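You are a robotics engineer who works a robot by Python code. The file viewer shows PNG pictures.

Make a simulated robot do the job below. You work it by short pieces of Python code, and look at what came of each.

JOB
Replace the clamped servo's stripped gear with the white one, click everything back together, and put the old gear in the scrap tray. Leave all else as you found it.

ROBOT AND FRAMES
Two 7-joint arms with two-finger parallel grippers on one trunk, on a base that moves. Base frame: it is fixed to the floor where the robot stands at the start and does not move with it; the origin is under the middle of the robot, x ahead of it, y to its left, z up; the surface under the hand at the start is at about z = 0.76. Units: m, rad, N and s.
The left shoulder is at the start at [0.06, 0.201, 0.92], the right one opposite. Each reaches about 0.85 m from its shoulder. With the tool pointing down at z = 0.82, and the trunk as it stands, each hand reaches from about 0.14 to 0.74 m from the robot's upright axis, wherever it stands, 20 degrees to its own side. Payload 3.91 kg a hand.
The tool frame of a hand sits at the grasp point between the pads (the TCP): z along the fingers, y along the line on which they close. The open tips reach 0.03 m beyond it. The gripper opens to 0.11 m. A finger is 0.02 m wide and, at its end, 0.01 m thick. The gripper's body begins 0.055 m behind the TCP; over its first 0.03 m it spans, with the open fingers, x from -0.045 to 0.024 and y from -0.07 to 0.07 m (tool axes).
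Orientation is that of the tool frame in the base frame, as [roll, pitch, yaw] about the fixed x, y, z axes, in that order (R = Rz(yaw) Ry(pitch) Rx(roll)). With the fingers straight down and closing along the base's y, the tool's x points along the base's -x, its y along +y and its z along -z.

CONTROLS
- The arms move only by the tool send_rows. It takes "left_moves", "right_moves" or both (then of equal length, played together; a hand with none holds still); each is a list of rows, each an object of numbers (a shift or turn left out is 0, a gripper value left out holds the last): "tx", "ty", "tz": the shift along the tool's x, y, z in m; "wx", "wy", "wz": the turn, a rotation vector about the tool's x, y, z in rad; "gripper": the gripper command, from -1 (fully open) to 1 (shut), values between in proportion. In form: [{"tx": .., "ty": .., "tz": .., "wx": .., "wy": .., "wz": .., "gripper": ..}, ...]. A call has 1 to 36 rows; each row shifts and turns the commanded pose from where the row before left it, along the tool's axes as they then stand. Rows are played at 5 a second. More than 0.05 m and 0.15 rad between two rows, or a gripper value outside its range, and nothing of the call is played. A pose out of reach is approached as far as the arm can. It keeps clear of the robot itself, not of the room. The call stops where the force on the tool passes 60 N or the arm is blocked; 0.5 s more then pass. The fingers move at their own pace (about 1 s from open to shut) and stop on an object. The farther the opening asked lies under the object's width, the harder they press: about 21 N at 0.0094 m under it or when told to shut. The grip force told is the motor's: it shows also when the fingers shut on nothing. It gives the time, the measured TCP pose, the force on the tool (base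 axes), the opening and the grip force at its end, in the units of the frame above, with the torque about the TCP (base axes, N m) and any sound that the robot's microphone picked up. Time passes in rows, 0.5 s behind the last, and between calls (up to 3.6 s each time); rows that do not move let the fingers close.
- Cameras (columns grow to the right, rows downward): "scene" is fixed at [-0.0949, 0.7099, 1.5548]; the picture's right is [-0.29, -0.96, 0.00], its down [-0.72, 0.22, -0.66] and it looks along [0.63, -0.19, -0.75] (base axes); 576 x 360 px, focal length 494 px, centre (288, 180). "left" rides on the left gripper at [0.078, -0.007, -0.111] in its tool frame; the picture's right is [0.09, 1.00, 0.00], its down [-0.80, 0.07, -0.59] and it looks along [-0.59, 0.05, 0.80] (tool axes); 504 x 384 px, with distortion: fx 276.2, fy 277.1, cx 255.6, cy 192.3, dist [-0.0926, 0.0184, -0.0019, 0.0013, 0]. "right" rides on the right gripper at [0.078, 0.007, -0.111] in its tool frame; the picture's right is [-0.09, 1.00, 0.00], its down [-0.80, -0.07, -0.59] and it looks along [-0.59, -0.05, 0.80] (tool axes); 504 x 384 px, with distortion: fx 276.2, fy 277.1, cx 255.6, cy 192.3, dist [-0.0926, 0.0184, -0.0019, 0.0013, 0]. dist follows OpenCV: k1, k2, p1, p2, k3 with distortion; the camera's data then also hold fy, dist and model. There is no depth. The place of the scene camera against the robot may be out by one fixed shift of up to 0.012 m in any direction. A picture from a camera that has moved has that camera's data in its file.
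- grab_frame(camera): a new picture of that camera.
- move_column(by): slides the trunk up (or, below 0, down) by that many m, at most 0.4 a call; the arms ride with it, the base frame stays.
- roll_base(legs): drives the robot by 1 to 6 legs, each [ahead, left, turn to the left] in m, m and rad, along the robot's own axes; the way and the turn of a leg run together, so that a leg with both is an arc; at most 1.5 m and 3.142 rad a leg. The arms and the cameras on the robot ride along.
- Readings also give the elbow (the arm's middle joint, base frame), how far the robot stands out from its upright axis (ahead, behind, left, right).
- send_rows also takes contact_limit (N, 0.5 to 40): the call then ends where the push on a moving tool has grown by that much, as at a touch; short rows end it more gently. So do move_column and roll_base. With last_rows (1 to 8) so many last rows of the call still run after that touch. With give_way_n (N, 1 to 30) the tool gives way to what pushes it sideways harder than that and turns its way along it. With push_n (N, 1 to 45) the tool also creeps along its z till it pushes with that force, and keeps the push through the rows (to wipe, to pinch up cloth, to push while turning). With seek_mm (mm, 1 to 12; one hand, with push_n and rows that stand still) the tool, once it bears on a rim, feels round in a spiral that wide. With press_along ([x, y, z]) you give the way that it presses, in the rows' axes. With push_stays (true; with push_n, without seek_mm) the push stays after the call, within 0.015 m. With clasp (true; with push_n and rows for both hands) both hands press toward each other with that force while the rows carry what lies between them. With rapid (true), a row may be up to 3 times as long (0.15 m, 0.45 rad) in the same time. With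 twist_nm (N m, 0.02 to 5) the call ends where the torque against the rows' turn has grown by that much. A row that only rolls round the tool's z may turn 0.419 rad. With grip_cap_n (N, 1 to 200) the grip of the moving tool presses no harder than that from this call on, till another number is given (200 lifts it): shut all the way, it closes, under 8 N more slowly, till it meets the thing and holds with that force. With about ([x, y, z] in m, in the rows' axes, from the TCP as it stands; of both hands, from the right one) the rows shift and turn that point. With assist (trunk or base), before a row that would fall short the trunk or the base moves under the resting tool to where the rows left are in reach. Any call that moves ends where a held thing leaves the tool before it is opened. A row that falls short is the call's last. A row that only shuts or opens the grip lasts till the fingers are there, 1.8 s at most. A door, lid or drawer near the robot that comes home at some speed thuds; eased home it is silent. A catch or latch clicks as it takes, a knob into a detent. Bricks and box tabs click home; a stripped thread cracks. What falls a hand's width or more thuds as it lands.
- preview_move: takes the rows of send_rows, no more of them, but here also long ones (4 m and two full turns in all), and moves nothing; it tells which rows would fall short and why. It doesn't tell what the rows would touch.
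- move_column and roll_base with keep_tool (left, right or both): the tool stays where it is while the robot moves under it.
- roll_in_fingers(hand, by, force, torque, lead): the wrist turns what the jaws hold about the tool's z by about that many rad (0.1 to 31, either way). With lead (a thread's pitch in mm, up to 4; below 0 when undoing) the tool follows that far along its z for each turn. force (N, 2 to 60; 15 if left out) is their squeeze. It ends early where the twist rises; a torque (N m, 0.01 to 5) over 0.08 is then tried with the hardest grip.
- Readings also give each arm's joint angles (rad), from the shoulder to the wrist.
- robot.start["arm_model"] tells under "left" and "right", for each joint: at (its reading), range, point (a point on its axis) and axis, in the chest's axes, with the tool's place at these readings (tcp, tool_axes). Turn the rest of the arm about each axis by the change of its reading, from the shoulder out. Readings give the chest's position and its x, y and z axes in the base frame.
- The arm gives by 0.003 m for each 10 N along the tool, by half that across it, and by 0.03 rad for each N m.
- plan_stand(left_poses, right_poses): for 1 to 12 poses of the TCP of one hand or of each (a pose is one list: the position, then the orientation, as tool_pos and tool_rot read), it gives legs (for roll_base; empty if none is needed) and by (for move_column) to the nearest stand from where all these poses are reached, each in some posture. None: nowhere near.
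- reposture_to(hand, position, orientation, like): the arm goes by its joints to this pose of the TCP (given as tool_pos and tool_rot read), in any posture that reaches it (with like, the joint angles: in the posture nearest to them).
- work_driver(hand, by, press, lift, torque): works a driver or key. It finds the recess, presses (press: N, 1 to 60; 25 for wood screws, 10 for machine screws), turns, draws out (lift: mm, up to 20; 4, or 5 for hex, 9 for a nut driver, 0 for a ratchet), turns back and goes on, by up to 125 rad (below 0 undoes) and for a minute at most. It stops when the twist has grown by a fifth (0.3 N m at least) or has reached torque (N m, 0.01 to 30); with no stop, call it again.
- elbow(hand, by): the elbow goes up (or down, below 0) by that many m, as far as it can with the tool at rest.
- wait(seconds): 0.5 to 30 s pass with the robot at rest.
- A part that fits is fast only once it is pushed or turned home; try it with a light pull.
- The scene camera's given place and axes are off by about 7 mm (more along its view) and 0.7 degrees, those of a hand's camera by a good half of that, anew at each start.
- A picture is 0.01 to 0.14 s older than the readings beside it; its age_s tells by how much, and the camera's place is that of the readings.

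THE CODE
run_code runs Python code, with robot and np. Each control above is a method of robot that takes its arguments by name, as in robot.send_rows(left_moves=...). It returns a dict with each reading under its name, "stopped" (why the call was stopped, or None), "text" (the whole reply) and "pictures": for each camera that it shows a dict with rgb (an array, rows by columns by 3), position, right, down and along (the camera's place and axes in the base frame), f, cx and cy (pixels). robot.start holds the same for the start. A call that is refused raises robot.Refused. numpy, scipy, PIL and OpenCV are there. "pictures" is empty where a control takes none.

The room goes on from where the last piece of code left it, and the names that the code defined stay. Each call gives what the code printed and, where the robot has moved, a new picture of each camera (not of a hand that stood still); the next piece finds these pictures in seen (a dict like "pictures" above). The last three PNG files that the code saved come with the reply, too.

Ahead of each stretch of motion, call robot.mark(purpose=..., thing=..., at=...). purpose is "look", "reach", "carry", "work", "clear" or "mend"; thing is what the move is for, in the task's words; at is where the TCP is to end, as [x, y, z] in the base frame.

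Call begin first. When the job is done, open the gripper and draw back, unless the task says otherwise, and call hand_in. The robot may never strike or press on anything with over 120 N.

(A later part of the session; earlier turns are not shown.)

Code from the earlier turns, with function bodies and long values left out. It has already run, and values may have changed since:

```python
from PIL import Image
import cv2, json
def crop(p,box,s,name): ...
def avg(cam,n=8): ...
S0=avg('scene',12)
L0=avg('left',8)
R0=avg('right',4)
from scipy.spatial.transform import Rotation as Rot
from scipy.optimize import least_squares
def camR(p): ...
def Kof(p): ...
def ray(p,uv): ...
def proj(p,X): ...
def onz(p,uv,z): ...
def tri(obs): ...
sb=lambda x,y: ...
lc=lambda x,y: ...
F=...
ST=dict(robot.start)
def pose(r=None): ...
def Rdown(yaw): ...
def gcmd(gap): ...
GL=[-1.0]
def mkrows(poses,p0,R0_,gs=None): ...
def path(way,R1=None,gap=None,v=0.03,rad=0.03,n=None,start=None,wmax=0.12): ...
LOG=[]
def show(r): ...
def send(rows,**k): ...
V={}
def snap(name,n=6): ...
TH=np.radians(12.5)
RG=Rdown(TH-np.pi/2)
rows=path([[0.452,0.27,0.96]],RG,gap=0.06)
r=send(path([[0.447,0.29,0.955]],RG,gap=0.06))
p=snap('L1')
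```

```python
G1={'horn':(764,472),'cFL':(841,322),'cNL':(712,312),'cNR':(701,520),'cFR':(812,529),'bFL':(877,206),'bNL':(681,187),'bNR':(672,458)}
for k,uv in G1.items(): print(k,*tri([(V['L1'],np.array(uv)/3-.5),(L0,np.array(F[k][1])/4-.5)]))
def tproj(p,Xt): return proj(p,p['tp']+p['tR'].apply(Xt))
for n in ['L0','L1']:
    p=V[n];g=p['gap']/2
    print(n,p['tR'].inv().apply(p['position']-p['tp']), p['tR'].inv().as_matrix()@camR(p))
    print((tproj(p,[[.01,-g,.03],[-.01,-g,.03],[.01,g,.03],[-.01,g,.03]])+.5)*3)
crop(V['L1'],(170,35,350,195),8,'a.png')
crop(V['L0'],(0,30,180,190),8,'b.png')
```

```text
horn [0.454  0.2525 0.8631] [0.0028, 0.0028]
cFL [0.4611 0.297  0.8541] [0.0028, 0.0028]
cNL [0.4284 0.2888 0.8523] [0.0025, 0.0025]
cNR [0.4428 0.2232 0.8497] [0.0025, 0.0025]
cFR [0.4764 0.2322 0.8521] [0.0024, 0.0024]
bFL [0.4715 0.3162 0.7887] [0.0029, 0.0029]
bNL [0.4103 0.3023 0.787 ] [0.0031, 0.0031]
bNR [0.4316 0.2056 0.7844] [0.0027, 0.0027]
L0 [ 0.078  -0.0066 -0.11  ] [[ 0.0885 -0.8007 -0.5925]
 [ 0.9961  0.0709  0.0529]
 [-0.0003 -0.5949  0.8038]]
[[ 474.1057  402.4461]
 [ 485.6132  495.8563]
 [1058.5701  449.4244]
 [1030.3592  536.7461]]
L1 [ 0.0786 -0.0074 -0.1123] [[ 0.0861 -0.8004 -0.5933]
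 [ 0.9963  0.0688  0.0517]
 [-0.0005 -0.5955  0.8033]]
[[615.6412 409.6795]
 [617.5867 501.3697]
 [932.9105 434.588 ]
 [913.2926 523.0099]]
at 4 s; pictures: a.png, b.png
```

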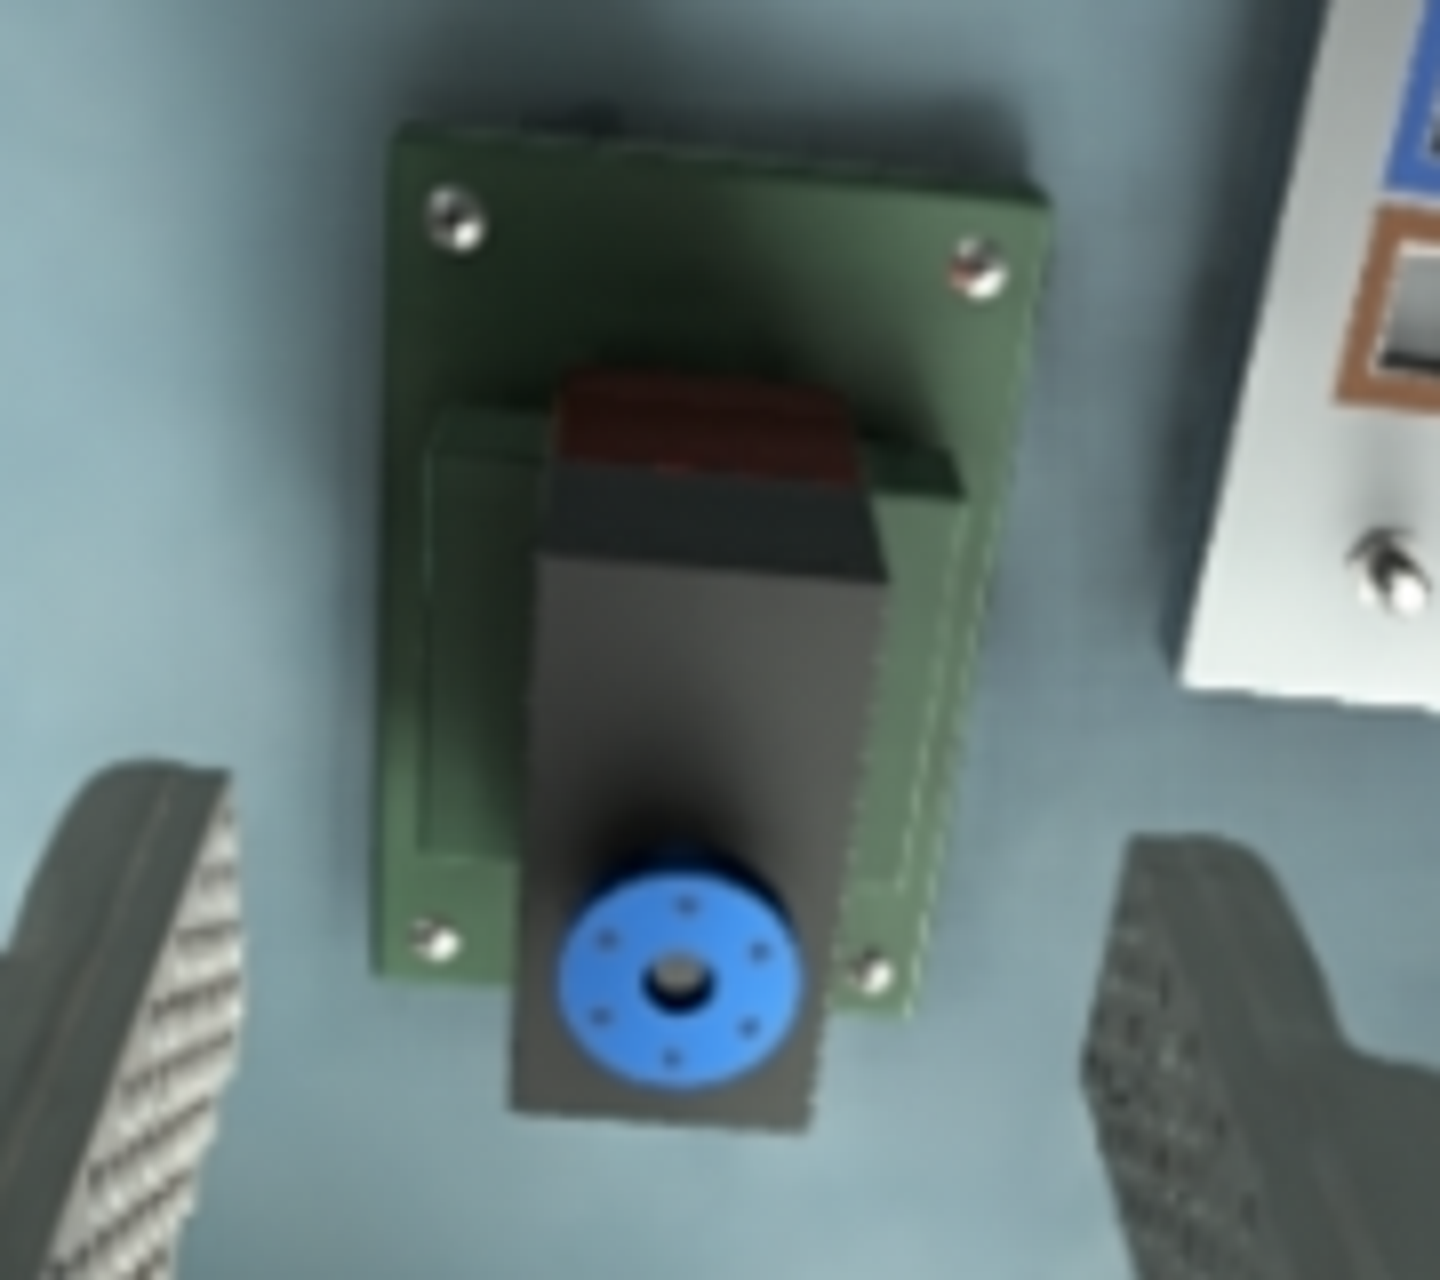

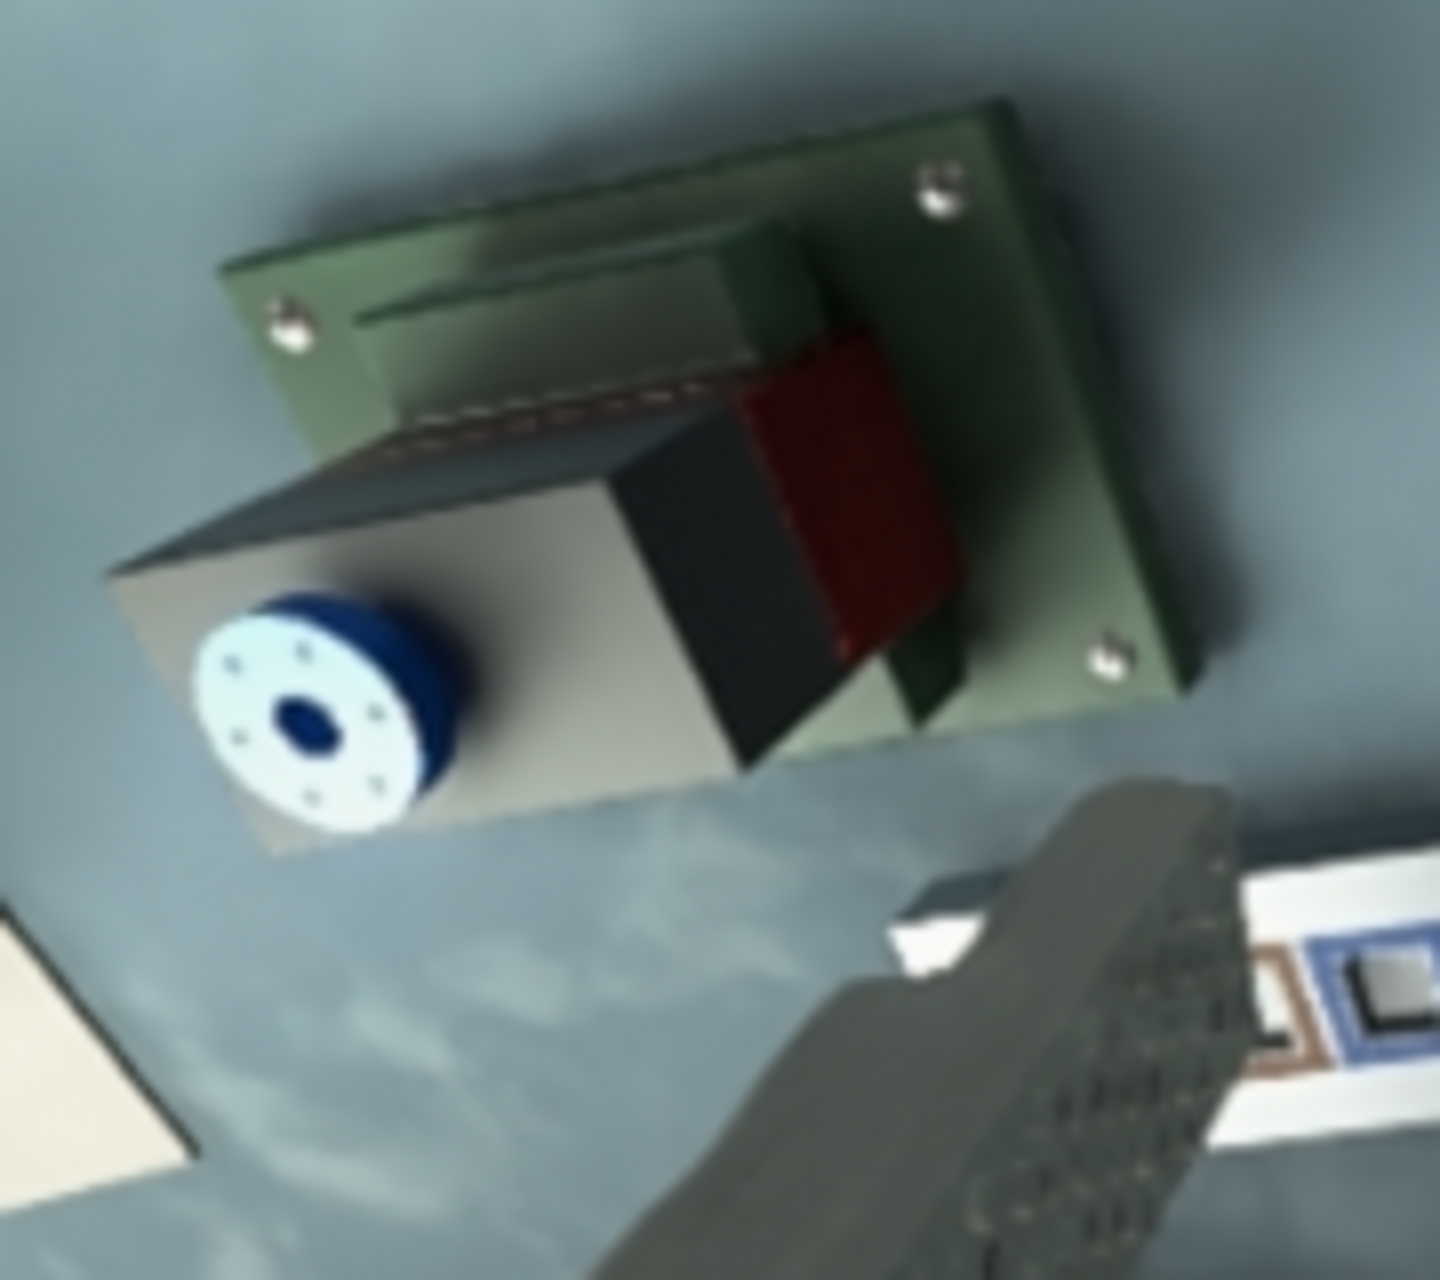

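```python
print(r['pictures'].keys())
for q in [r['pictures'].get('left'),seen.get('left'),V['L1']]+[robot.grab_frame(camera='left')['pictures']['left'] for i in range(3)]:
    if q: print(q['position'],q['right'],q['along'],q['age_s'])
g=robot.grab_frame(camera='left'); print(g.keys())
print(robot.start['pictures']['left']['position'],L0['position'])
AM=robot.start['arm_model']['left']
def fk(r):
    q=np.array(r['left_joint angles'])-AM['at']; T=np.eye(4)
    for i in range(7):
        ax=np.array(AM['axis'][i]);ax/=np.linalg.norm(ax);pt=np.array(AM['point'][i]);R=Rot.from_rotvec(ax*q[i]).as_matrix()
        A=np.eye(4);A[:3,:3]=R;A[:3,3]=pt-R@pt;T=T@A
    C=np.array(r['chest axes']).T
    return np.array(r['chest position'])+C@(T[:3,:3]@AM['tcp']+T[:3,3]), Rot.from_matrix(C@T[:3,:3]@np.array(AM['tool_axes']).T)
for x in [robot.start,r]:
    a,b=fk(x);print(a,b.as_euler('xyz'),x['left_tool_pos'],x['left_tool_rot'])
```

```text
dict_keys([])
[0.4215 0.3645 1.0677] [0.9534 0.3016 0.004 ] [ 0.183  -0.5678 -0.8025] 0.039
[0.4215 0.3645 1.0677] [0.9534 0.3016 0.004 ] [ 0.183  -0.5678 -0.8025] 0.039
[0.4215 0.3645 1.0677] [0.9534 0.3016 0.004 ] [ 0.183  -0.5678 -0.8025] 0.039
[0.4215 0.3645 1.0677] [0.9534 0.3016 0.004 ] [ 0.183  -0.5678 -0.8025] 0.039
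[0.4215 0.3645 1.0677] [0.9534 0.3016 0.004 ] [ 0.183  -0.5678 -0.8025] 0.039
dict_keys(['stopped', 'text', 'taken', 'pictures'])
[0.3493 0.4378 1.0882] [0.3493 0.4378 1.0882]
[0.4259 0.4443 0.9791] [ 3.1399  0.0009 -3.1403] [0.4272, 0.4442, 0.9781] [-3.14, -0.001, 3.141]
[0.4445 0.2877 0.9562] [3.1377 0.0023 1.7896] [0.4463, 0.2894, 0.9555] [3.138, 0.001, 1.791]
at 4 s; pictures: none, as the robot has not moved
```

```python
from PIL import ImageDraw
def zoom(p,box,s,gain=1,gam=1,pts=None,grid=10,lines=None):
    a=p['rgbf'] if 'rgbf' in p else p['rgb'].astype(float)
    a=255*np.clip(a*gain/255,0,1)**gam
    x0,y0,x1,y1=box
    im=Image.fromarray(np.clip(cv2.resize(a[y0:y1,x0:x1].astype(np.float32),None,fx=s,fy=s,interpolation=cv2.INTER_CUBIC),0,255).astype(np.uint8))
    d=ImageDraw.Draw(im); T=lambda u,v:((u+.5-x0)*s,(v+.5-y0)*s)
    if grid:
        for u in range(-(-x0//grid)*grid,x1,grid):
            x,_=T(u,0); d.line([x,0,x,6],fill='yellow'); d.text((x+2,6),str(u),fill='yellow')
        for v in range(-(-y0//grid)*grid,y1,grid):
            _,y=T(0,v); d.line([0,y,6,y],fill='yellow'); d.text((8,y-4),str(v),fill='yellow')
    for u,v in (pts if pts is not None else []):
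        x,y=T(u,v); d.line([x-4,y,x+4,y],fill='red'); d.line([x,y-4,x,y+4],fill='red')
    for L in (lines or []):
        d.line([T(*q) for q in L],fill='lime')
    return im
def tile(ims,name,cols=None):
    cols=cols or len(ims); w=max(i.width for i in ims);h=max(i.height for i in ims)
    o=Image.new('RGB',(w*cols,h*(-(-len(ims)//cols))))
    for k,i in enumerate(ims): o.paste(i,(k%cols*w,k//cols*h))
    o.save(name)
tile([zoom(L0,(125,120,175,180),10),zoom(L0,(330,130,380,190),10),zoom(V['L1'],(170,120,220,180),10),zoom(V['L1'],(290,130,340,190),10)],'a.png',2)
tile([zoom(L0,(140,120,220,180),10),zoom(V['L1'],(320,0,400,95),10)],'b.png')
```

```text
at 4 s; pictures: a.png, b.png
```

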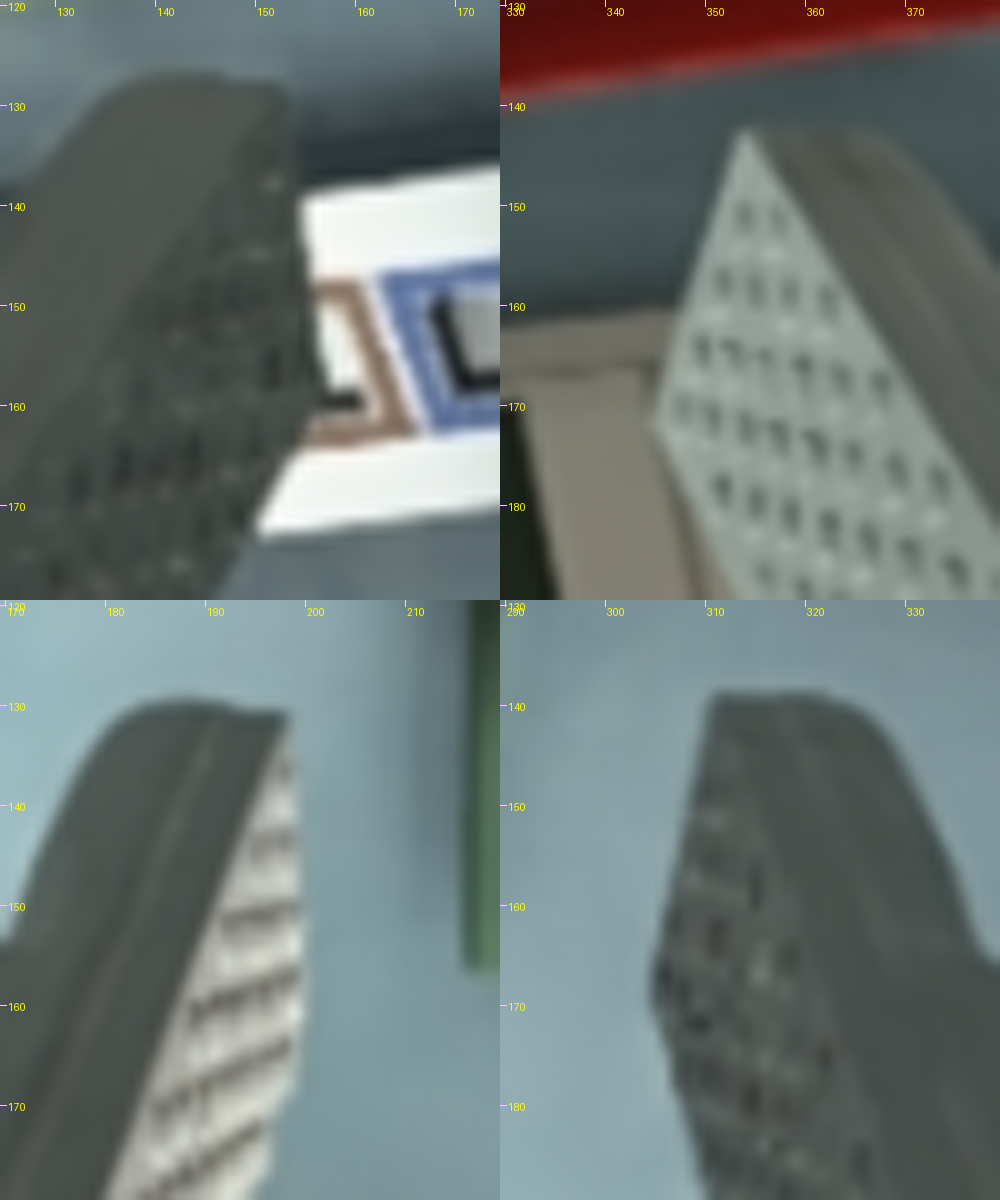

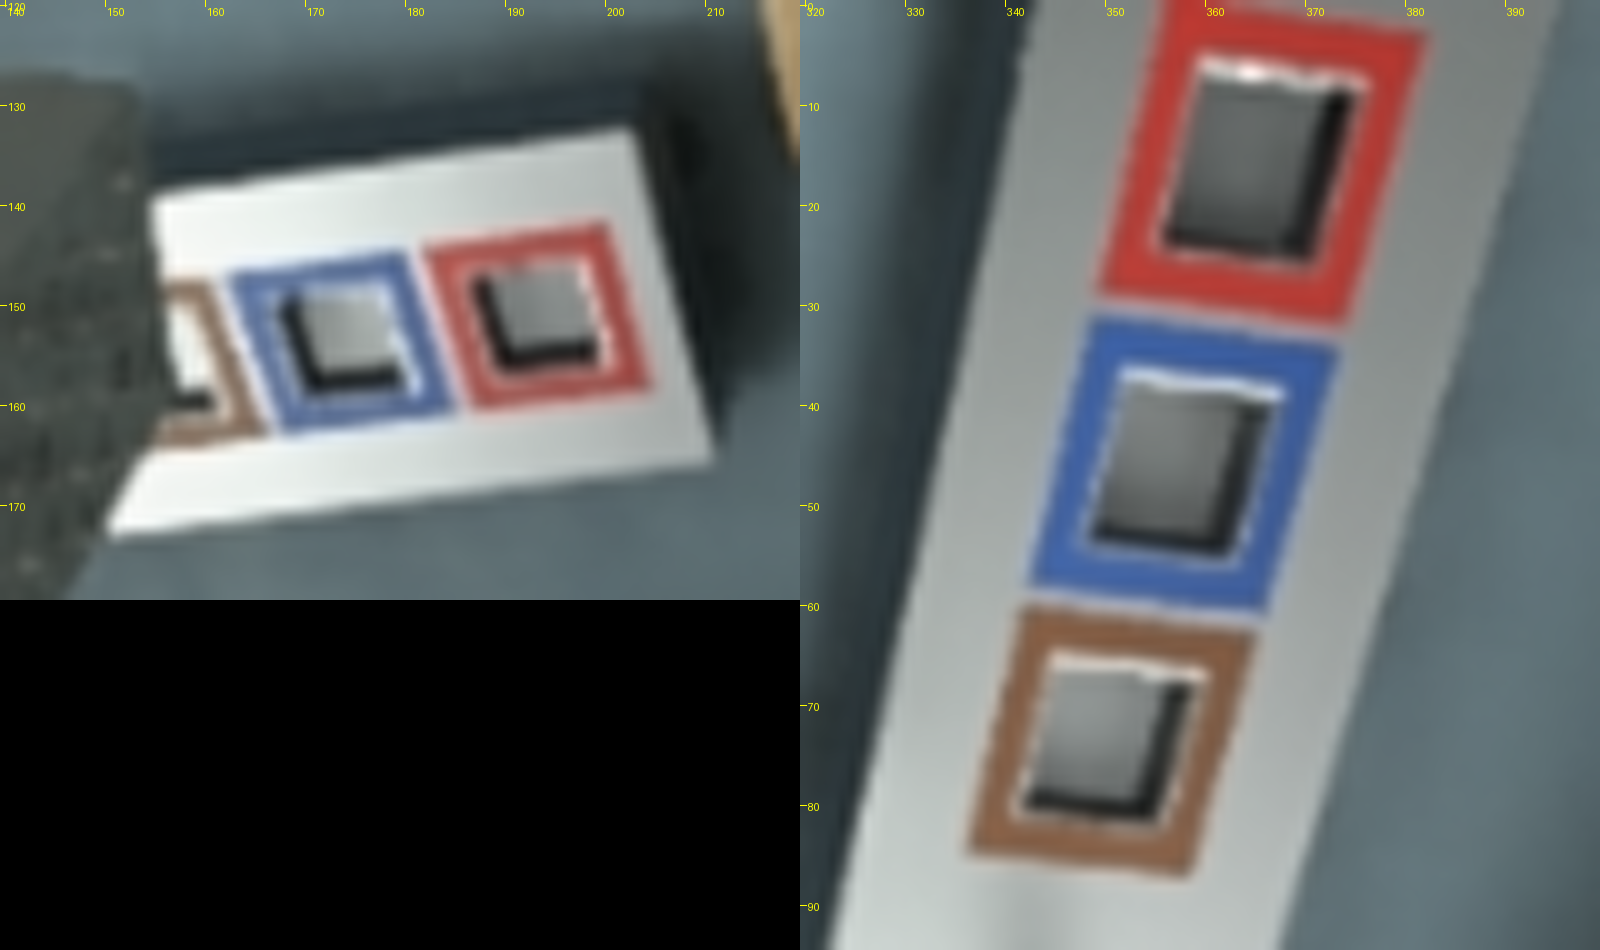

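```python
CT0=np.array([0.078,-0.007,-0.111])
CR0=Rot.from_matrix([V[n]['tR'].inv().as_matrix()@camR(V[n]) for n in ['L0','L1']]).mean()
def Z(box,s): return lambda x,y:(box[0]+x/s-.5,box[1]+y/s-.5)
OBS={} # (view,point)->(uv,sigma)
def add(view,f,d,sig=0.4):
    for k,xy in d.items(): OBS[(view,k)]=(np.array(f(*xy)),sig)
add('L1',Z((170,35),8),dict(c_NL=(538,551),c_FL=(888,583),c_NR=(508,1109),c_FR=(810,1134),h_0=(679,983),h_1=(686,905),h_2=(760,950),h_3=(750,1027),h_4=(672,1057),h_5=(600,1016),h_6=(607,938),p_NR=(371,975),p_FR=(914,1019),p_FL=(1053,206),w_NR=(1180,686),j_FL=(966,501),j_NL=(430,452),s_NL=(553,460),s_FL=(862,487)))
add('L0',Z((0,30),8),dict(c_NL=(606,478),c_FL=(744,775),c_NR=(104,577),c_FR=(273,858),h_0=(307,725),h_1=(377,712),h_2=(378,785),h_3=(312,797),h_4=(239,737),h_5=(232,663),h_6=(304,651),p_NR=(217,270),p_FL=(1184,697),w_NR=(885,928),j_FL=(919,730),j_NL=(716,255),s_NL=(735,395),s_FL=(845,660)))
add('L0',Z((140,120),10),dict(w_b1=(408,251),w_b2=(458,412),w_b3=(277,435),w_b4=(227,273),w_r3=(474,411),w_r4=(422,247),w_r2=(655,389)))
add('L1',Z((240,0),10),dict(w_b1=(1090,314),w_b2=(1340,345),w_b3=(1266,614),w_b4=(1027,585),w_r3=(1347,328),w_r4=(1095,295),w_r2=(1430,33)))
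FING=[(0.1101,-1,1,(153.3,128.0)),(0.1101,-1,-1,(157.2,159.5)),(0.1101,1,1,(353.7,142.2)),(0.1101,1,-1,(344.6,171.7)),(0.0601,-1,1,(198.7,130.7)),(0.0601,-1,-1,(200.3,161.5)),(0.0601,1,1,(310.5,138.7)),(0.0601,1,-1,(304.2,168.8))]
D5=np.array([-0.0926,0.0184,-0.0019,0.0013,0])
def pc(Xc):
    Xc=np.atleast_2d(Xc);x=Xc[:,0]/Xc[:,2];y=Xc[:,1]/Xc[:,2];r2=x*x+y*y;k=1+D5[0]*r2+D5[1]*r2*r2
    return np.c_[276.2*(x*k+2*D5[2]*x*y+D5[3]*(r2+2*x*x))+255.6,277.1*(y*k+D5[2]*(r2+2*y*y)+2*D5[3]*x*y)+192.3]
def meas(p):
    R2=Rot.from_matrix(camR(p))*CR0.inv(); R=Rot.concatenate([R2,p['tR']]).mean()
    return (p['tp']+p['position']-R2.apply(CT0))/2,R
CAL={}
def bundle(verbose=True):
    vs=sorted({v for v,k in OBS}); ks=sorted({k for v,k in OBS})
    X0=[]
    for k in ks:
        o=[(V[v],OBS[(v,k)][0]) for v in vs if (v,k) in OBS]
        X0.append(CAL['X'][k] if k in CAL.get('X',{}) else (tri(o)[0] if len(o)>1 else onz(*o[0],0.8)))
    M=[meas(V[v]) for v in vs]; nv=len(vs)
    idx={v:[i for i,k in enumerate(ks) if (v,k) in OBS] for v in vs}
    UV={v:np.array([OBS[(v,ks[i])][0] for i in idx[v]]) for v in vs}; SG={v:np.array([OBS[(v,ks[i])][1] for i in idx[v]]) for v in vs}
    groups={}
    for i,k in enumerate(ks):
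        if '_' in k: groups.setdefault(k.split('_')[0],[]).append(i)
    def un(x): return CT0+x[:3],CR0*Rot.from_rotvec(x[3:6]),x[6:9],x[9:9+6*nv].reshape(-1,6),x[9+6*nv:].reshape(-1,3)
    def res(x):
        ct,cR,fg,dp,X=un(x); o=[x[:3]/0.003,x[3:6]/0.006,fg/[0.001,0.0007,0.001],(dp/([0.0005]*3+[0.0015]*3)).ravel()]
        for j,v in enumerate(vs):
            tp=M[j][0]+dp[j,:3];tR=M[j][1]*Rot.from_rotvec(dp[j,3:])
            o.append(((pc(cR.inv().apply(tR.inv().apply(X[idx[v]]-tp)-ct))-UV[v])/SG[v][:,None]).ravel())
        Pf=np.array([[sx*(0.01+fg[0]),sy*(g/2+fg[1]),0.03+fg[2]] for g,sy,sx,uv in FING])
        o.append((pc(cR.inv().apply(Pf-ct))-[f[3] for f in FING]).ravel()/0.5)
        for g in groups.values(): o.append((X[g,2]-X[g,2].mean())/0.0001)
        return np.concatenate(o)
    s=least_squares(res,np.r_[np.zeros(9+6*nv),np.ravel(X0)],x_scale=0.001,loss='soft_l1',f_scale=2)
    ct,cR,fg,dp,X=un(s.x); sd=np.sqrt(np.diag(np.linalg.pinv(s.jac.T@s.jac)))
    CAL.update(ct=ct,cR=cR,fg=fg,X=dict(zip(ks,X)))
    for j,v in enumerate(vs): V[v]['ep']=M[j][0]+dp[j,:3];V[v]['eR']=M[j][1]*Rot.from_rotvec(dp[j,3:])
    print('rms',np.sqrt(np.mean(s.fun**2)),'max',abs(s.fun).max(),'cam',s.x[:6],'sd',sd[:6],'fg',fg)
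    if verbose:
        print(dict(zip(vs,dp)))
        for i,k in enumerate(ks): print(k,X[i],sd[9+6*nv+3*i:12+6*nv+3*i])
def cal(p):
    if isinstance(p,str): p=V[p]
    tp,tR=(p['ep'],p['eR']) if 'ep' in p else meas(p)
    q=dict(p); M=(tR*CAL['cR']).as_matrix(); q.update(position=tp+tR.apply(CAL['ct']),right=M[:,0],down=M[:,1],along=M[:,2],tp=tp,tR=tR); return q
bundle()
```

```text
rms 0.4787206157406407 max 2.1317935053181714 cam [-0.0032  0.0013  0.0021 -0.0081 -0.0003  0.0067] sd [0.0007 0.0006 0.0012 0.0028 0.0032 0.002 ] fg [-0.0002  0.0005 -0.0002]
{'L0': array([ 0.0002,  0.0001,  0.0002, -0.    , -0.0004,  0.0001]), 'L1': array([-0.0002, -0.0001, -0.0002,  0.0003, -0.0001, -0.0004])}
c_FL [0.4684 0.2915 0.8441] [0.001  0.0012 0.0027]
c_FR [0.4831 0.2253 0.8441] [0.0011 0.0018 0.0027]
c_NL [0.4333 0.2842 0.8441] [0.0007 0.0012 0.0027]
c_NR [0.4474 0.218  0.8441] [0.0008 0.0019 0.0027]
h_0 [0.4598 0.2464 0.8553] [0.0009 0.0016 0.0026]
h_1 [0.4577 0.2557 0.8553] [0.0009 0.0015 0.0026]
h_2 [0.4669 0.2527 0.8553] [0.001  0.0016 0.0026]
h_3 [0.4689 0.2435 0.8553] [0.001  0.0016 0.0026]
h_4 [0.4618 0.2372 0.8553] [0.0009 0.0017 0.0026]
h_5 [0.4527 0.2399 0.8553] [0.0009 0.0017 0.0026]
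h_6 [0.4508 0.2494 0.8553] [0.0008 0.0016 0.0026]
j_FL [0.4843 0.2883 0.7932] [0.0013 0.0013 0.0033]
j_NL [0.4202 0.2746 0.7933] [0.0008 0.0014 0.0033]
p_FL [0.4856 0.3204 0.7731] [0.0014 0.0011 0.0037]
p_FR [0.5103 0.2059 0.7731] [0.0017 0.0023 0.0037]
p_NR [0.4296 0.1894 0.7731] [0.001  0.0024 0.0037]
s_FL [0.4677 0.29   0.8105] [0.0011 0.0012 0.0031]
s_NL [0.4334 0.2829 0.8105] [0.0008 0.0013 0.0031]
w_NR [0.5248 0.2689 0.7786] [0.0015 0.0014 0.0031]
w_b1 [0.5169 0.3591 0.7786] [0.0015 0.0008 0.0031]
w_b2 [0.5403 0.3643 0.7786] [0.0017 0.0008 0.0031]
w_b3 [0.5456 0.3405 0.7786] [0.0017 0.0009 0.0031]
w_b4 [0.5219 0.3357 0.7786] [0.0015 0.0009 0.0031]
w_r2 [0.5351 0.3896 0.7786] [0.0016 0.0007 0.0031]
w_r3 [0.5402 0.3659 0.7786] [0.0017 0.0008 0.0031]
w_r4 [0.5165 0.3607 0.7786] [0.0015 0.0008 0.0031]
at 4 s; pictures: none, as the robot has not moved
```

```python
TH=np.radians(12.2); RG=Rdown(TH-np.pi/2); A_=np.array([np.cos(TH),np.sin(TH),0]); B_=np.array([-np.sin(TH),np.cos(TH),0]); UP=np.array([0,0,1.])
CMD=[V['L1']['ep'].copy(),V['L1']['eR']]
def go(way,R1=None,gap=None,v=0.03,rad=0.03,n=None,extra=(),**k):
    R1=CMD[1] if R1 is None else R1
    rows=path(way,R1,gap,v,rad,n,start=tuple(CMD))+list(extra)
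    r=send(rows,**k)
    if r['stopped'] or 'push_n' in k or 'give_way_n' in k: CMD[0],CMD[1]=pose()
    else: CMD[0],CMD[1]=np.array(way[-1],float),R1
    print('   meas-cmd',pose()[0]-np.array(way[-1]),(R1.inv()*pose()[1]).as_rotvec())
    return r
robot.mark(purpose='reach',thing='servo horn',at=[0.4598,0.2464,0.877])
r=go([[0.4598,0.2464,0.915],[0.4598,0.2464,0.892]],RG,gap=0.045,v=0.02)
p=snap('L2'); q=cal('L2'); ks=list(CAL['X'])
zoom(p,(180,0,360,180),7,pts=proj(q,[CAL['X'][k] for k in ks])).save('a.png')
print({k:proj(q,CAL['X'][k])[0].round(1).tolist() for k in ks})
```

```text
t 6.1 pos [0.4621, 0.2468, 0.8925] rot [3.141, 0.002, 1.785] F [0.7, -0.2, 0.0] M [0.0, 0.02, 0.02] gap 0.0453 gf 0.1 stopped None
   > left joints allow a turn about the tool's z of: [2.094, -4.887]
   meas-cmd [0.0023 0.0004 0.0005] [-0.0006 -0.002  -0.0013]
{'c_FL': [288.0, 67.3], 'c_FR': [273.6, 172.9], 'c_NL': [221.1, 61.1], 'c_NR': [219.6, 168.9], 'h_0': [248.9, 144.8], 'h_1': [250.0, 129.7], 'h_2': [263.8, 138.6], 'h_3': [262.2, 153.0], 'h_4': [247.8, 158.8], 'h_5': [234.3, 151.1], 'h_6': [235.3, 136.2], 'j_FL': [300.2, 62.0], 'j_NL': [207.0, 53.9], 'p_FL': [314.8, 11.4], 'p_FR': [289.9, 155.0], 'p_NR': [201.9, 148.1], 's_FL': [280.9, 57.0], 's_NL': [226.1, 51.9], 'w_NR': [334.9, 98.1], 'w_b1': [383.3, -34.2], 'w_b2': [417.7, -28.9], 'w_b3': [405.0, 12.3], 'w_b4': [372.7, 7.1], 'w_r2': [434.3, -79.6], 'w_r3': [419.0, -31.8], 'w_r4': [384.0, -37.3]}
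at 6 s; pictures: scene, left, a.png
```

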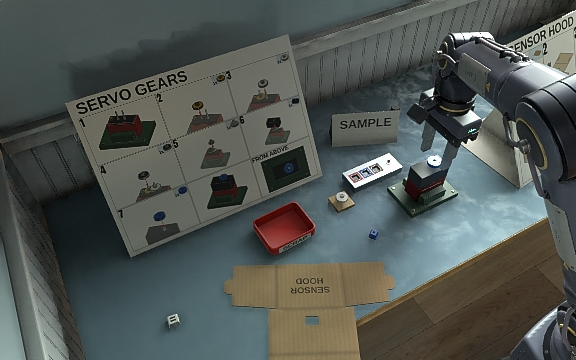

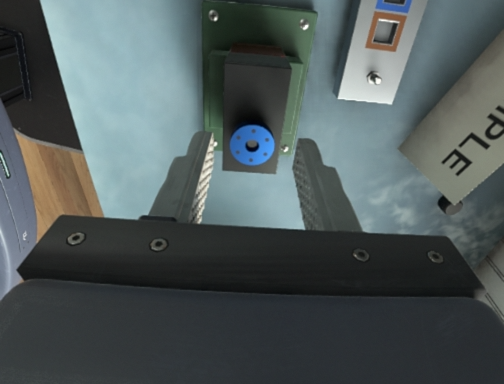

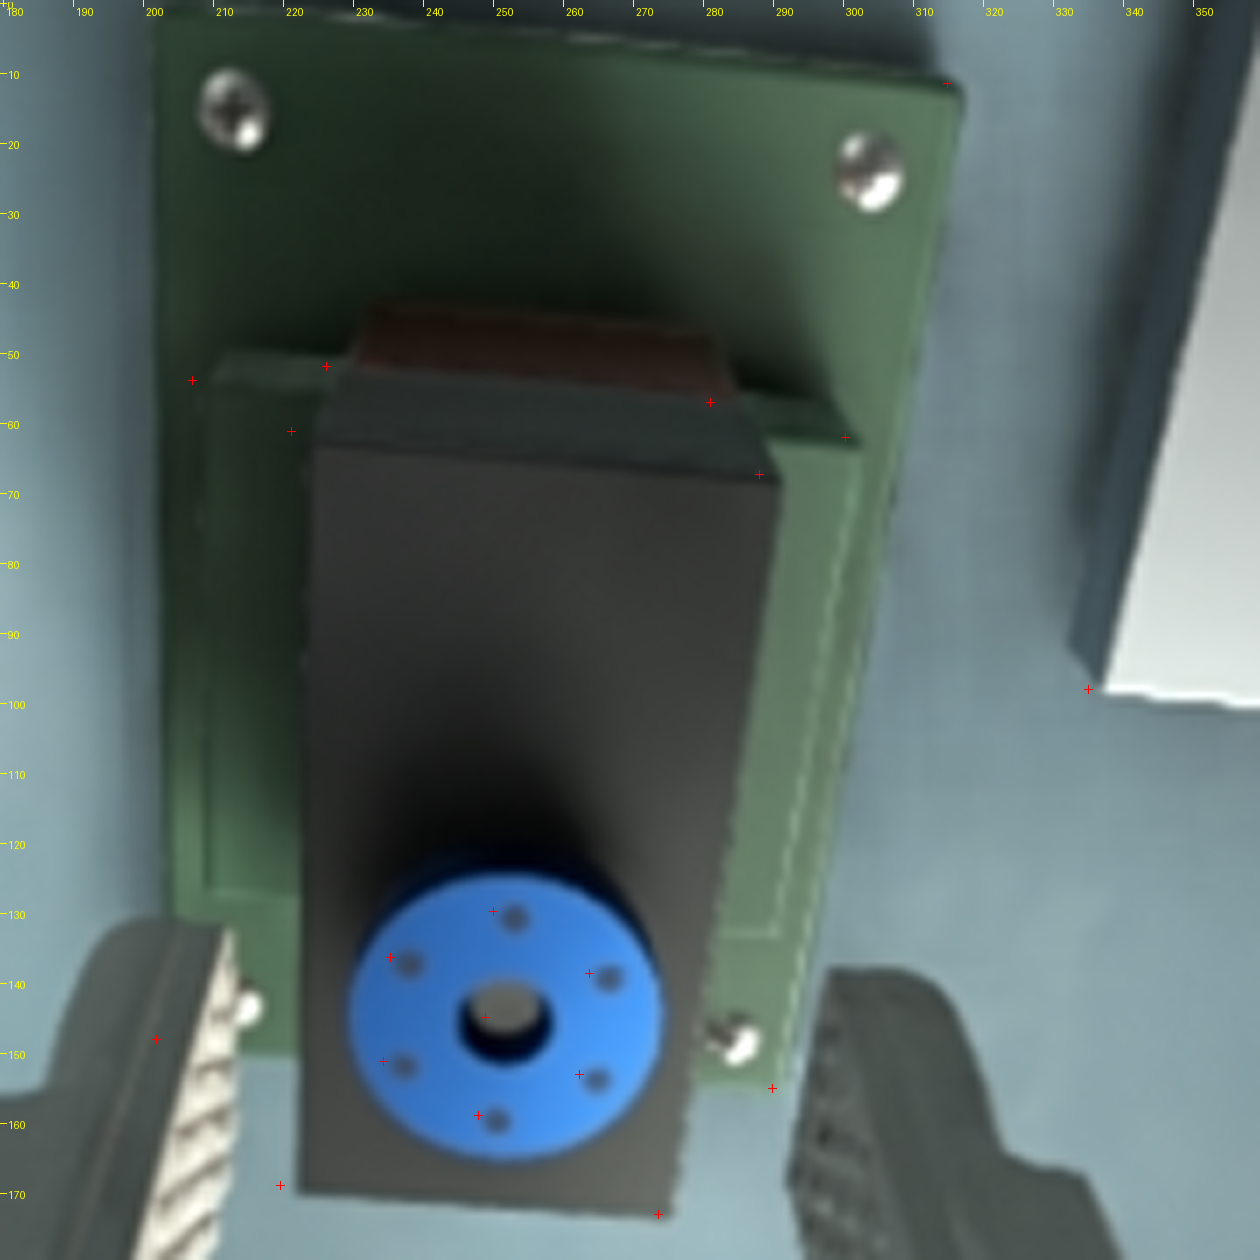

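```python
add('L2',Z((180,0),7),dict(c_NL=(315,441),c_FL=(783,481),c_NR=(296,1193),c_FR=(673,1219),h_0=(505,1023),h_1=(514,918),h_2=(609,978),h_3=(597,1080),h_4=(497,1121),h_5=(403,1067),h_6=(409,964),p_FR=(787,1092),p_FL=(966,93),w_NR=(1103,692),j_FL=(862,449),j_NL=(207,386),s_NL=(350,368),s_FL=(737,398)))
add('L2',Z((180,0),7),dict(b_NL=(233,110),b_FL=(869,171),b_FR=(733,1038)),0.5)
add('L1',Z((170,35),8),dict(b_NL=(456,218),b_FL=(978,268),b_FR=(868,970),b_NR=(434,939)),0.5)
add('L0',Z((0,30),8),dict(b_NL=(941,189),b_FL=(1111,654),b_NR=(291,324)),0.5)
FING+=[(0.045,-1,1,(212.6,131.7)),(0.045,1,1,(297.6,137.6)),(0.045,1,-1,(291.7,168.0))]
import inspect
def bundle(verbose=True):
    vs=sorted({v for v,k in OBS}); ks=sorted({k for v,k in OBS})
    X0=[]
    for k in ks:
        o=[(V[v],OBS[(v,k)][0]) for v in vs if (v,k) in OBS]
        X0.append(CAL['X'][k] if k in CAL.get('X',{}) else (tri(o)[0] if len(o)>1 else onz(*o[0],0.8)))
    M=[meas(V[v]) for v in vs]; nv=len(vs)
    idx={v:[i for i,k in enumerate(ks) if (v,k) in OBS] for v in vs}
    UV={v:np.array([OBS[(v,ks[i])][0] for i in idx[v]]) for v in vs}; SG={v:np.array([OBS[(v,ks[i])][1] for i in idx[v]]) for v in vs}
    groups={}
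    for i,k in enumerate(ks):
        if '_' in k: groups.setdefault(k.split('_')[0],[]).append(i)
    def un(x): return CT0+x[:3],CR0*Rot.from_rotvec(x[3:6]),x[6:9],x[9:9+6*nv].reshape(-1,6),x[9+6*nv:].reshape(-1,3)
    def res(x):
        ct,cR,fg,dp,X=un(x); o=[x[:3]/0.003,x[3:6]/0.006,fg/[0.001,0.0007,0.001],(dp/([0.0007]*3+[0.0015]*3)).ravel()];TP={}
        for j,v in enumerate(vs):
            tp=M[j][0]+dp[j,:3];tR=M[j][1]*Rot.from_rotvec(dp[j,3:]);TP[v]=tp
            o.append(((pc(cR.inv().apply(tR.inv().apply(X[idx[v]]-tp)-ct))-UV[v])/SG[v][:,None]).ravel())
        for a,b,d,s_ in DR: o.append((TP[b]-TP[a]-d)/s_)
        Pf=np.array([[sx*(0.01+fg[0]),sy*(g/2+fg[1]),0.03+fg[2]] for g,sy,sx,uv in FING])
        o.append((pc(cR.inv().apply(Pf-ct))-[f[3] for f in FING]).ravel()/0.5)
        for g in groups.values(): o.append((X[g,2]-X[g,2].mean())/0.0001)
        return np.concatenate(o)
    s=least_squares(res,np.r_[np.zeros(9+6*nv),np.ravel(X0)],x_scale=0.001,loss='soft_l1',f_scale=2)
    ct,cR,fg,dp,X=un(s.x); sd=np.sqrt(np.diag(np.linalg.pinv(s.jac.T@s.jac)))
    CAL.update(ct=ct,cR=cR,fg=fg,X=dict(zip(ks,X)))
    for j,v in enumerate(vs): V[v]['ep']=M[j][0]+dp[j,:3];V[v]['eR']=M[j][1]*Rot.from_rotvec(dp[j,3:])
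    print('rms',np.sqrt(np.mean(s.fun**2)),'max',abs(s.fun).max(),'cam',s.x[:6],'sd',sd[:6],'fg',fg)
    if verbose:
        for j,v in enumerate(vs): print(v,V[v]['ep'],dp[j])
        for i,k in enumerate(ks): print(k,X[i],sd[9+6*nv+3*i:12+6*nv+3*i])
DR=[('L0','L1',np.array([0.447,0.29,0.955])-V['L0']['tp'],0.001),('L1','L2',CMD[0]-V['L1']['ep'],0.0006)]
bundle()
p=V['L2']; print('horn in tool',p['eR'].inv().apply(CAL['X']['h_0']-p['ep']))
q=cal('L2');z=CAL['X']['h_0'][2];f=Z((180,0),7)
print(np.linalg.norm(onz(q,f(348,1012),z)-onz(q,f(664,1030),z)),np.linalg.norm(onz(q,f(456,1020),z)-onz(q,f(555,1026),z)))
def circ(c,r,n=48): 
    t=np.linspace(0,2*np.pi,n+1); return np.array(c)+r*np.c_[np.cos(t),np.sin(t),0*t]
h=CAL['X']['h_0']
zoom(L0,(10,90,80,145),14,gam=.6,lines=[proj(cal('L0'),circ(h-UP*d,0.0135)) for d in (0,0.008)]).save('a.png')
```

```text
rms 0.5320165887016635 max 2.8874380640944253 cam [-0.003   0.0009  0.0021 -0.0095  0.0016  0.0067] sd [0.0005 0.0005 0.0012 0.0024 0.0028 0.0019] fg [-0.0002  0.0006 -0.0002]
L0 [0.4276 0.4445 0.9782] [ 0.0005  0.0001  0.0006 -0.     -0.0004 -0.0001]
L1 [0.4464 0.2896 0.9559] [ 0.0004 -0.     -0.0003  0.0002 -0.0002 -0.0001]
L2 [0.4615 0.2472 0.8916] [-0.001  -0.0001 -0.0003  0.0001  0.0001 -0.0004]
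b_FL [0.4801 0.3105 0.7731] [0.0009 0.0007 0.0023]
b_FR [0.5016 0.2116 0.7731] [0.0011 0.0013 0.0023]
b_NL [0.4161 0.2969 0.7731] [0.0007 0.0008 0.0023]
b_NR [0.4377 0.1979 0.7731] [0.0008 0.0014 0.0023]
c_FL [0.4692 0.2915 0.844 ] [0.0007 0.0008 0.0019]
c_FR [0.4837 0.2252 0.844 ] [0.0008 0.0012 0.0019]
c_NL [0.434 0.284 0.844] [0.0006 0.0008 0.0019]
c_NR [0.4481 0.2177 0.844 ] [0.0007 0.0012 0.0019]
h_0 [0.4604 0.2465 0.8556] [0.0007 0.0011 0.0019]
h_1 [0.4584 0.2558 0.8556] [0.0007 0.001  0.0019]
h_2 [0.4674 0.2529 0.8556] [0.0007 0.001  0.0019]
h_3 [0.4695 0.2436 0.8556] [0.0007 0.0011 0.0019]
h_4 [0.4624 0.2373 0.8556] [0.0007 0.0011 0.0019]
h_5 [0.4533 0.24   0.8556] [0.0007 0.0011 0.0019]
h_6 [0.4513 0.2495 0.8556] [0.0006 0.001  0.0019]
j_FL [0.4854 0.2878 0.7924] [0.0009 0.0008 0.0023]
j_NL [0.4208 0.2743 0.7924] [0.0006 0.0009 0.0023]
p_FL [0.4868 0.3202 0.7721] [0.0009 0.0007 0.0024]
p_FR [0.5117 0.2054 0.7721] [0.0011 0.0014 0.0024]
p_NR [0.4306 0.1887 0.7721] [0.0008 0.0015 0.0024]
s_FL [0.4686 0.2909 0.8113] [0.0008 0.0008 0.0022]
s_NL [0.4343 0.2833 0.8113] [0.0006 0.0008 0.0022]
w_NR [0.5257 0.269  0.7785] [0.0011 0.001  0.0023]
w_b1 [0.5177 0.3591 0.7785] [0.0011 0.0007 0.0023]
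w_b2 [0.5412 0.3644 0.7785] [0.0012 0.0007 0.0023]
w_b3 [0.5465 0.3406 0.7785] [0.0012 0.0008 0.0023]
w_b4 [0.5228 0.3357 0.7785] [0.0011 0.0007 0.0023]
w_r2 [0.536  0.3897 0.7785] [0.0012 0.0007 0.0023]
w_r3 [0.541  0.366  0.7785] [0.0012 0.0007 0.0023]
w_r4 [0.5173 0.3608 0.7785] [0.0011 0.0007 0.0023]
horn in tool [-0.0003 -0.0013  0.036 ]
0.026430473234921262 0.008283768603322488
at 6 s; pictures: a.png
```

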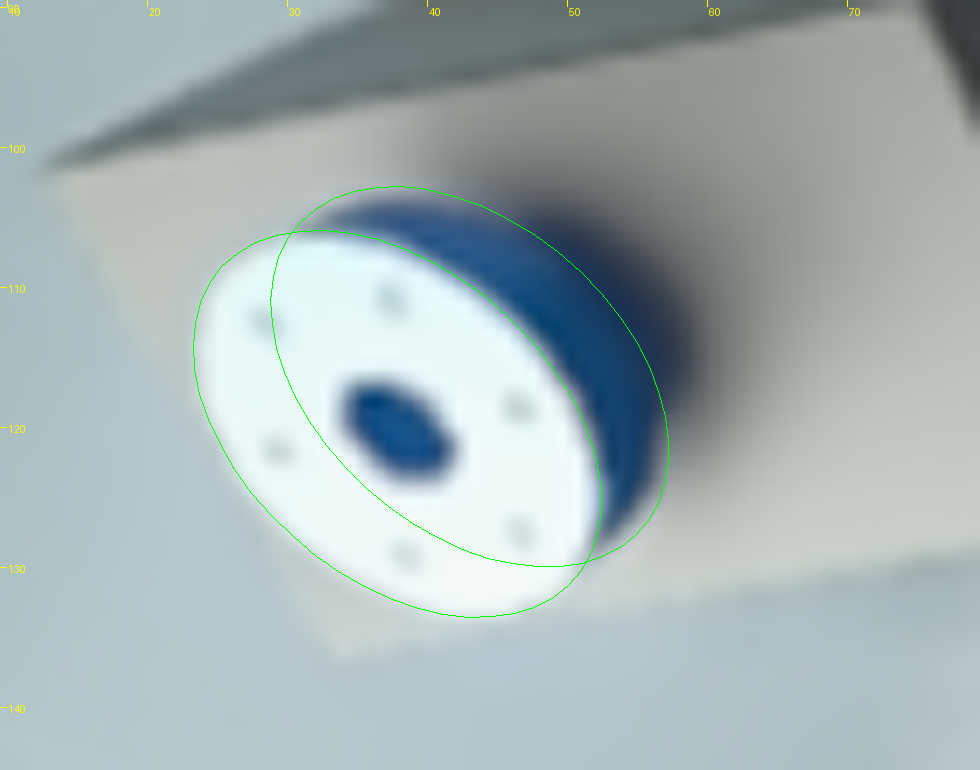

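```python
CMD[:]=[V['L2']['ep'].copy(),V['L2']['eR']]
PB=CAL['X']['h_0'].copy(); PB[2]=0
def at(P,z): return np.array([P[0],P[1],z])
robot.mark(purpose='reach',thing='servo horn',at=at(PB,0.8796).tolist())
r=go([at(PB,0.8796)],RG,gap=0.036,n=3,extra=[dict(gripper=1.0)])
p=snap('horn_grip'); zoom(p,(180,0,360,180),7,pts=proj(cal(p),list(CAL['X'].values()))).save('a.png')
```

```text
t 7.8 pos [0.46, 0.2463, 0.8801] rot [-3.141, -0.004, 1.782] F [2.0, 1.0, 0.7] M [0.0, -0.06, 0.02] gap 0.0241 gf 21.4 stopped None
   > left joints allow a turn about the tool's z of: [2.094, -4.887]
   meas-cmd [-0.0004 -0.0002  0.0005] [0.0006 0.004  0.0017]
at 8 s; pictures: scene, left, a.png
```

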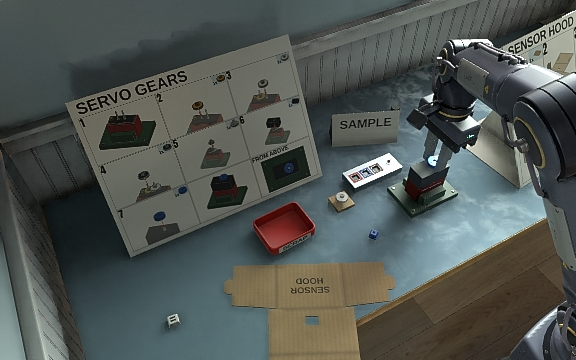

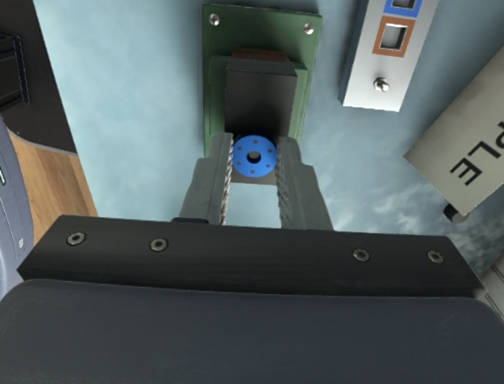

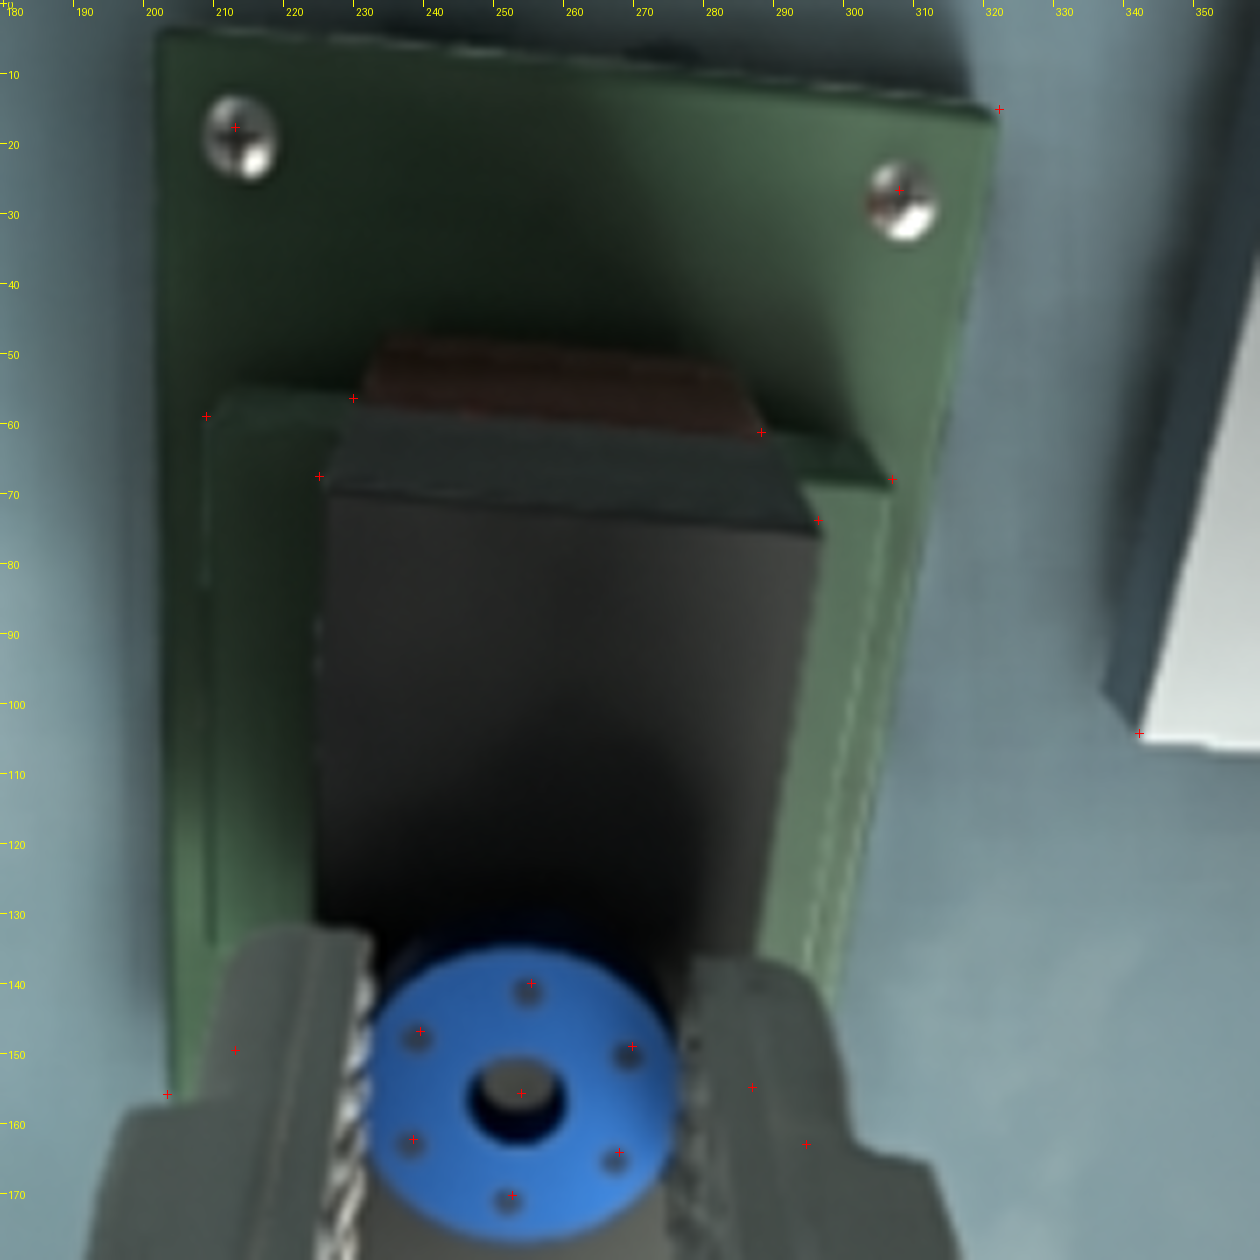

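```python
robot.mark(purpose='work',thing='servo horn',at=at(PB,0.90).tolist())
r=go([at(PB,0.90)],n=6,contact_limit=35)
p=snap('horn_up'); zoom(p,(180,0,360,180),7).save('a.png')
S=avg('scene',4); zoom(S,(380,120,480,230),9).save('b.png')
```

```text
t 9.5 pos [0.4594, 0.2454, 0.9014] rot [-3.141, -0.004, 1.782] F [-0.7, -0.3, 0.0] M [0.03, -0.01, 0.01] gap 0.024 gf 21.7 stopped None
   > left joints allow a turn about the tool's z of: [2.094, -4.887]
   > heard: pop
   meas-cmd [-0.001  -0.0011  0.0014] [0.0006 0.004  0.0017]
at 9 s; pictures: scene, left, a.png, b.png
```

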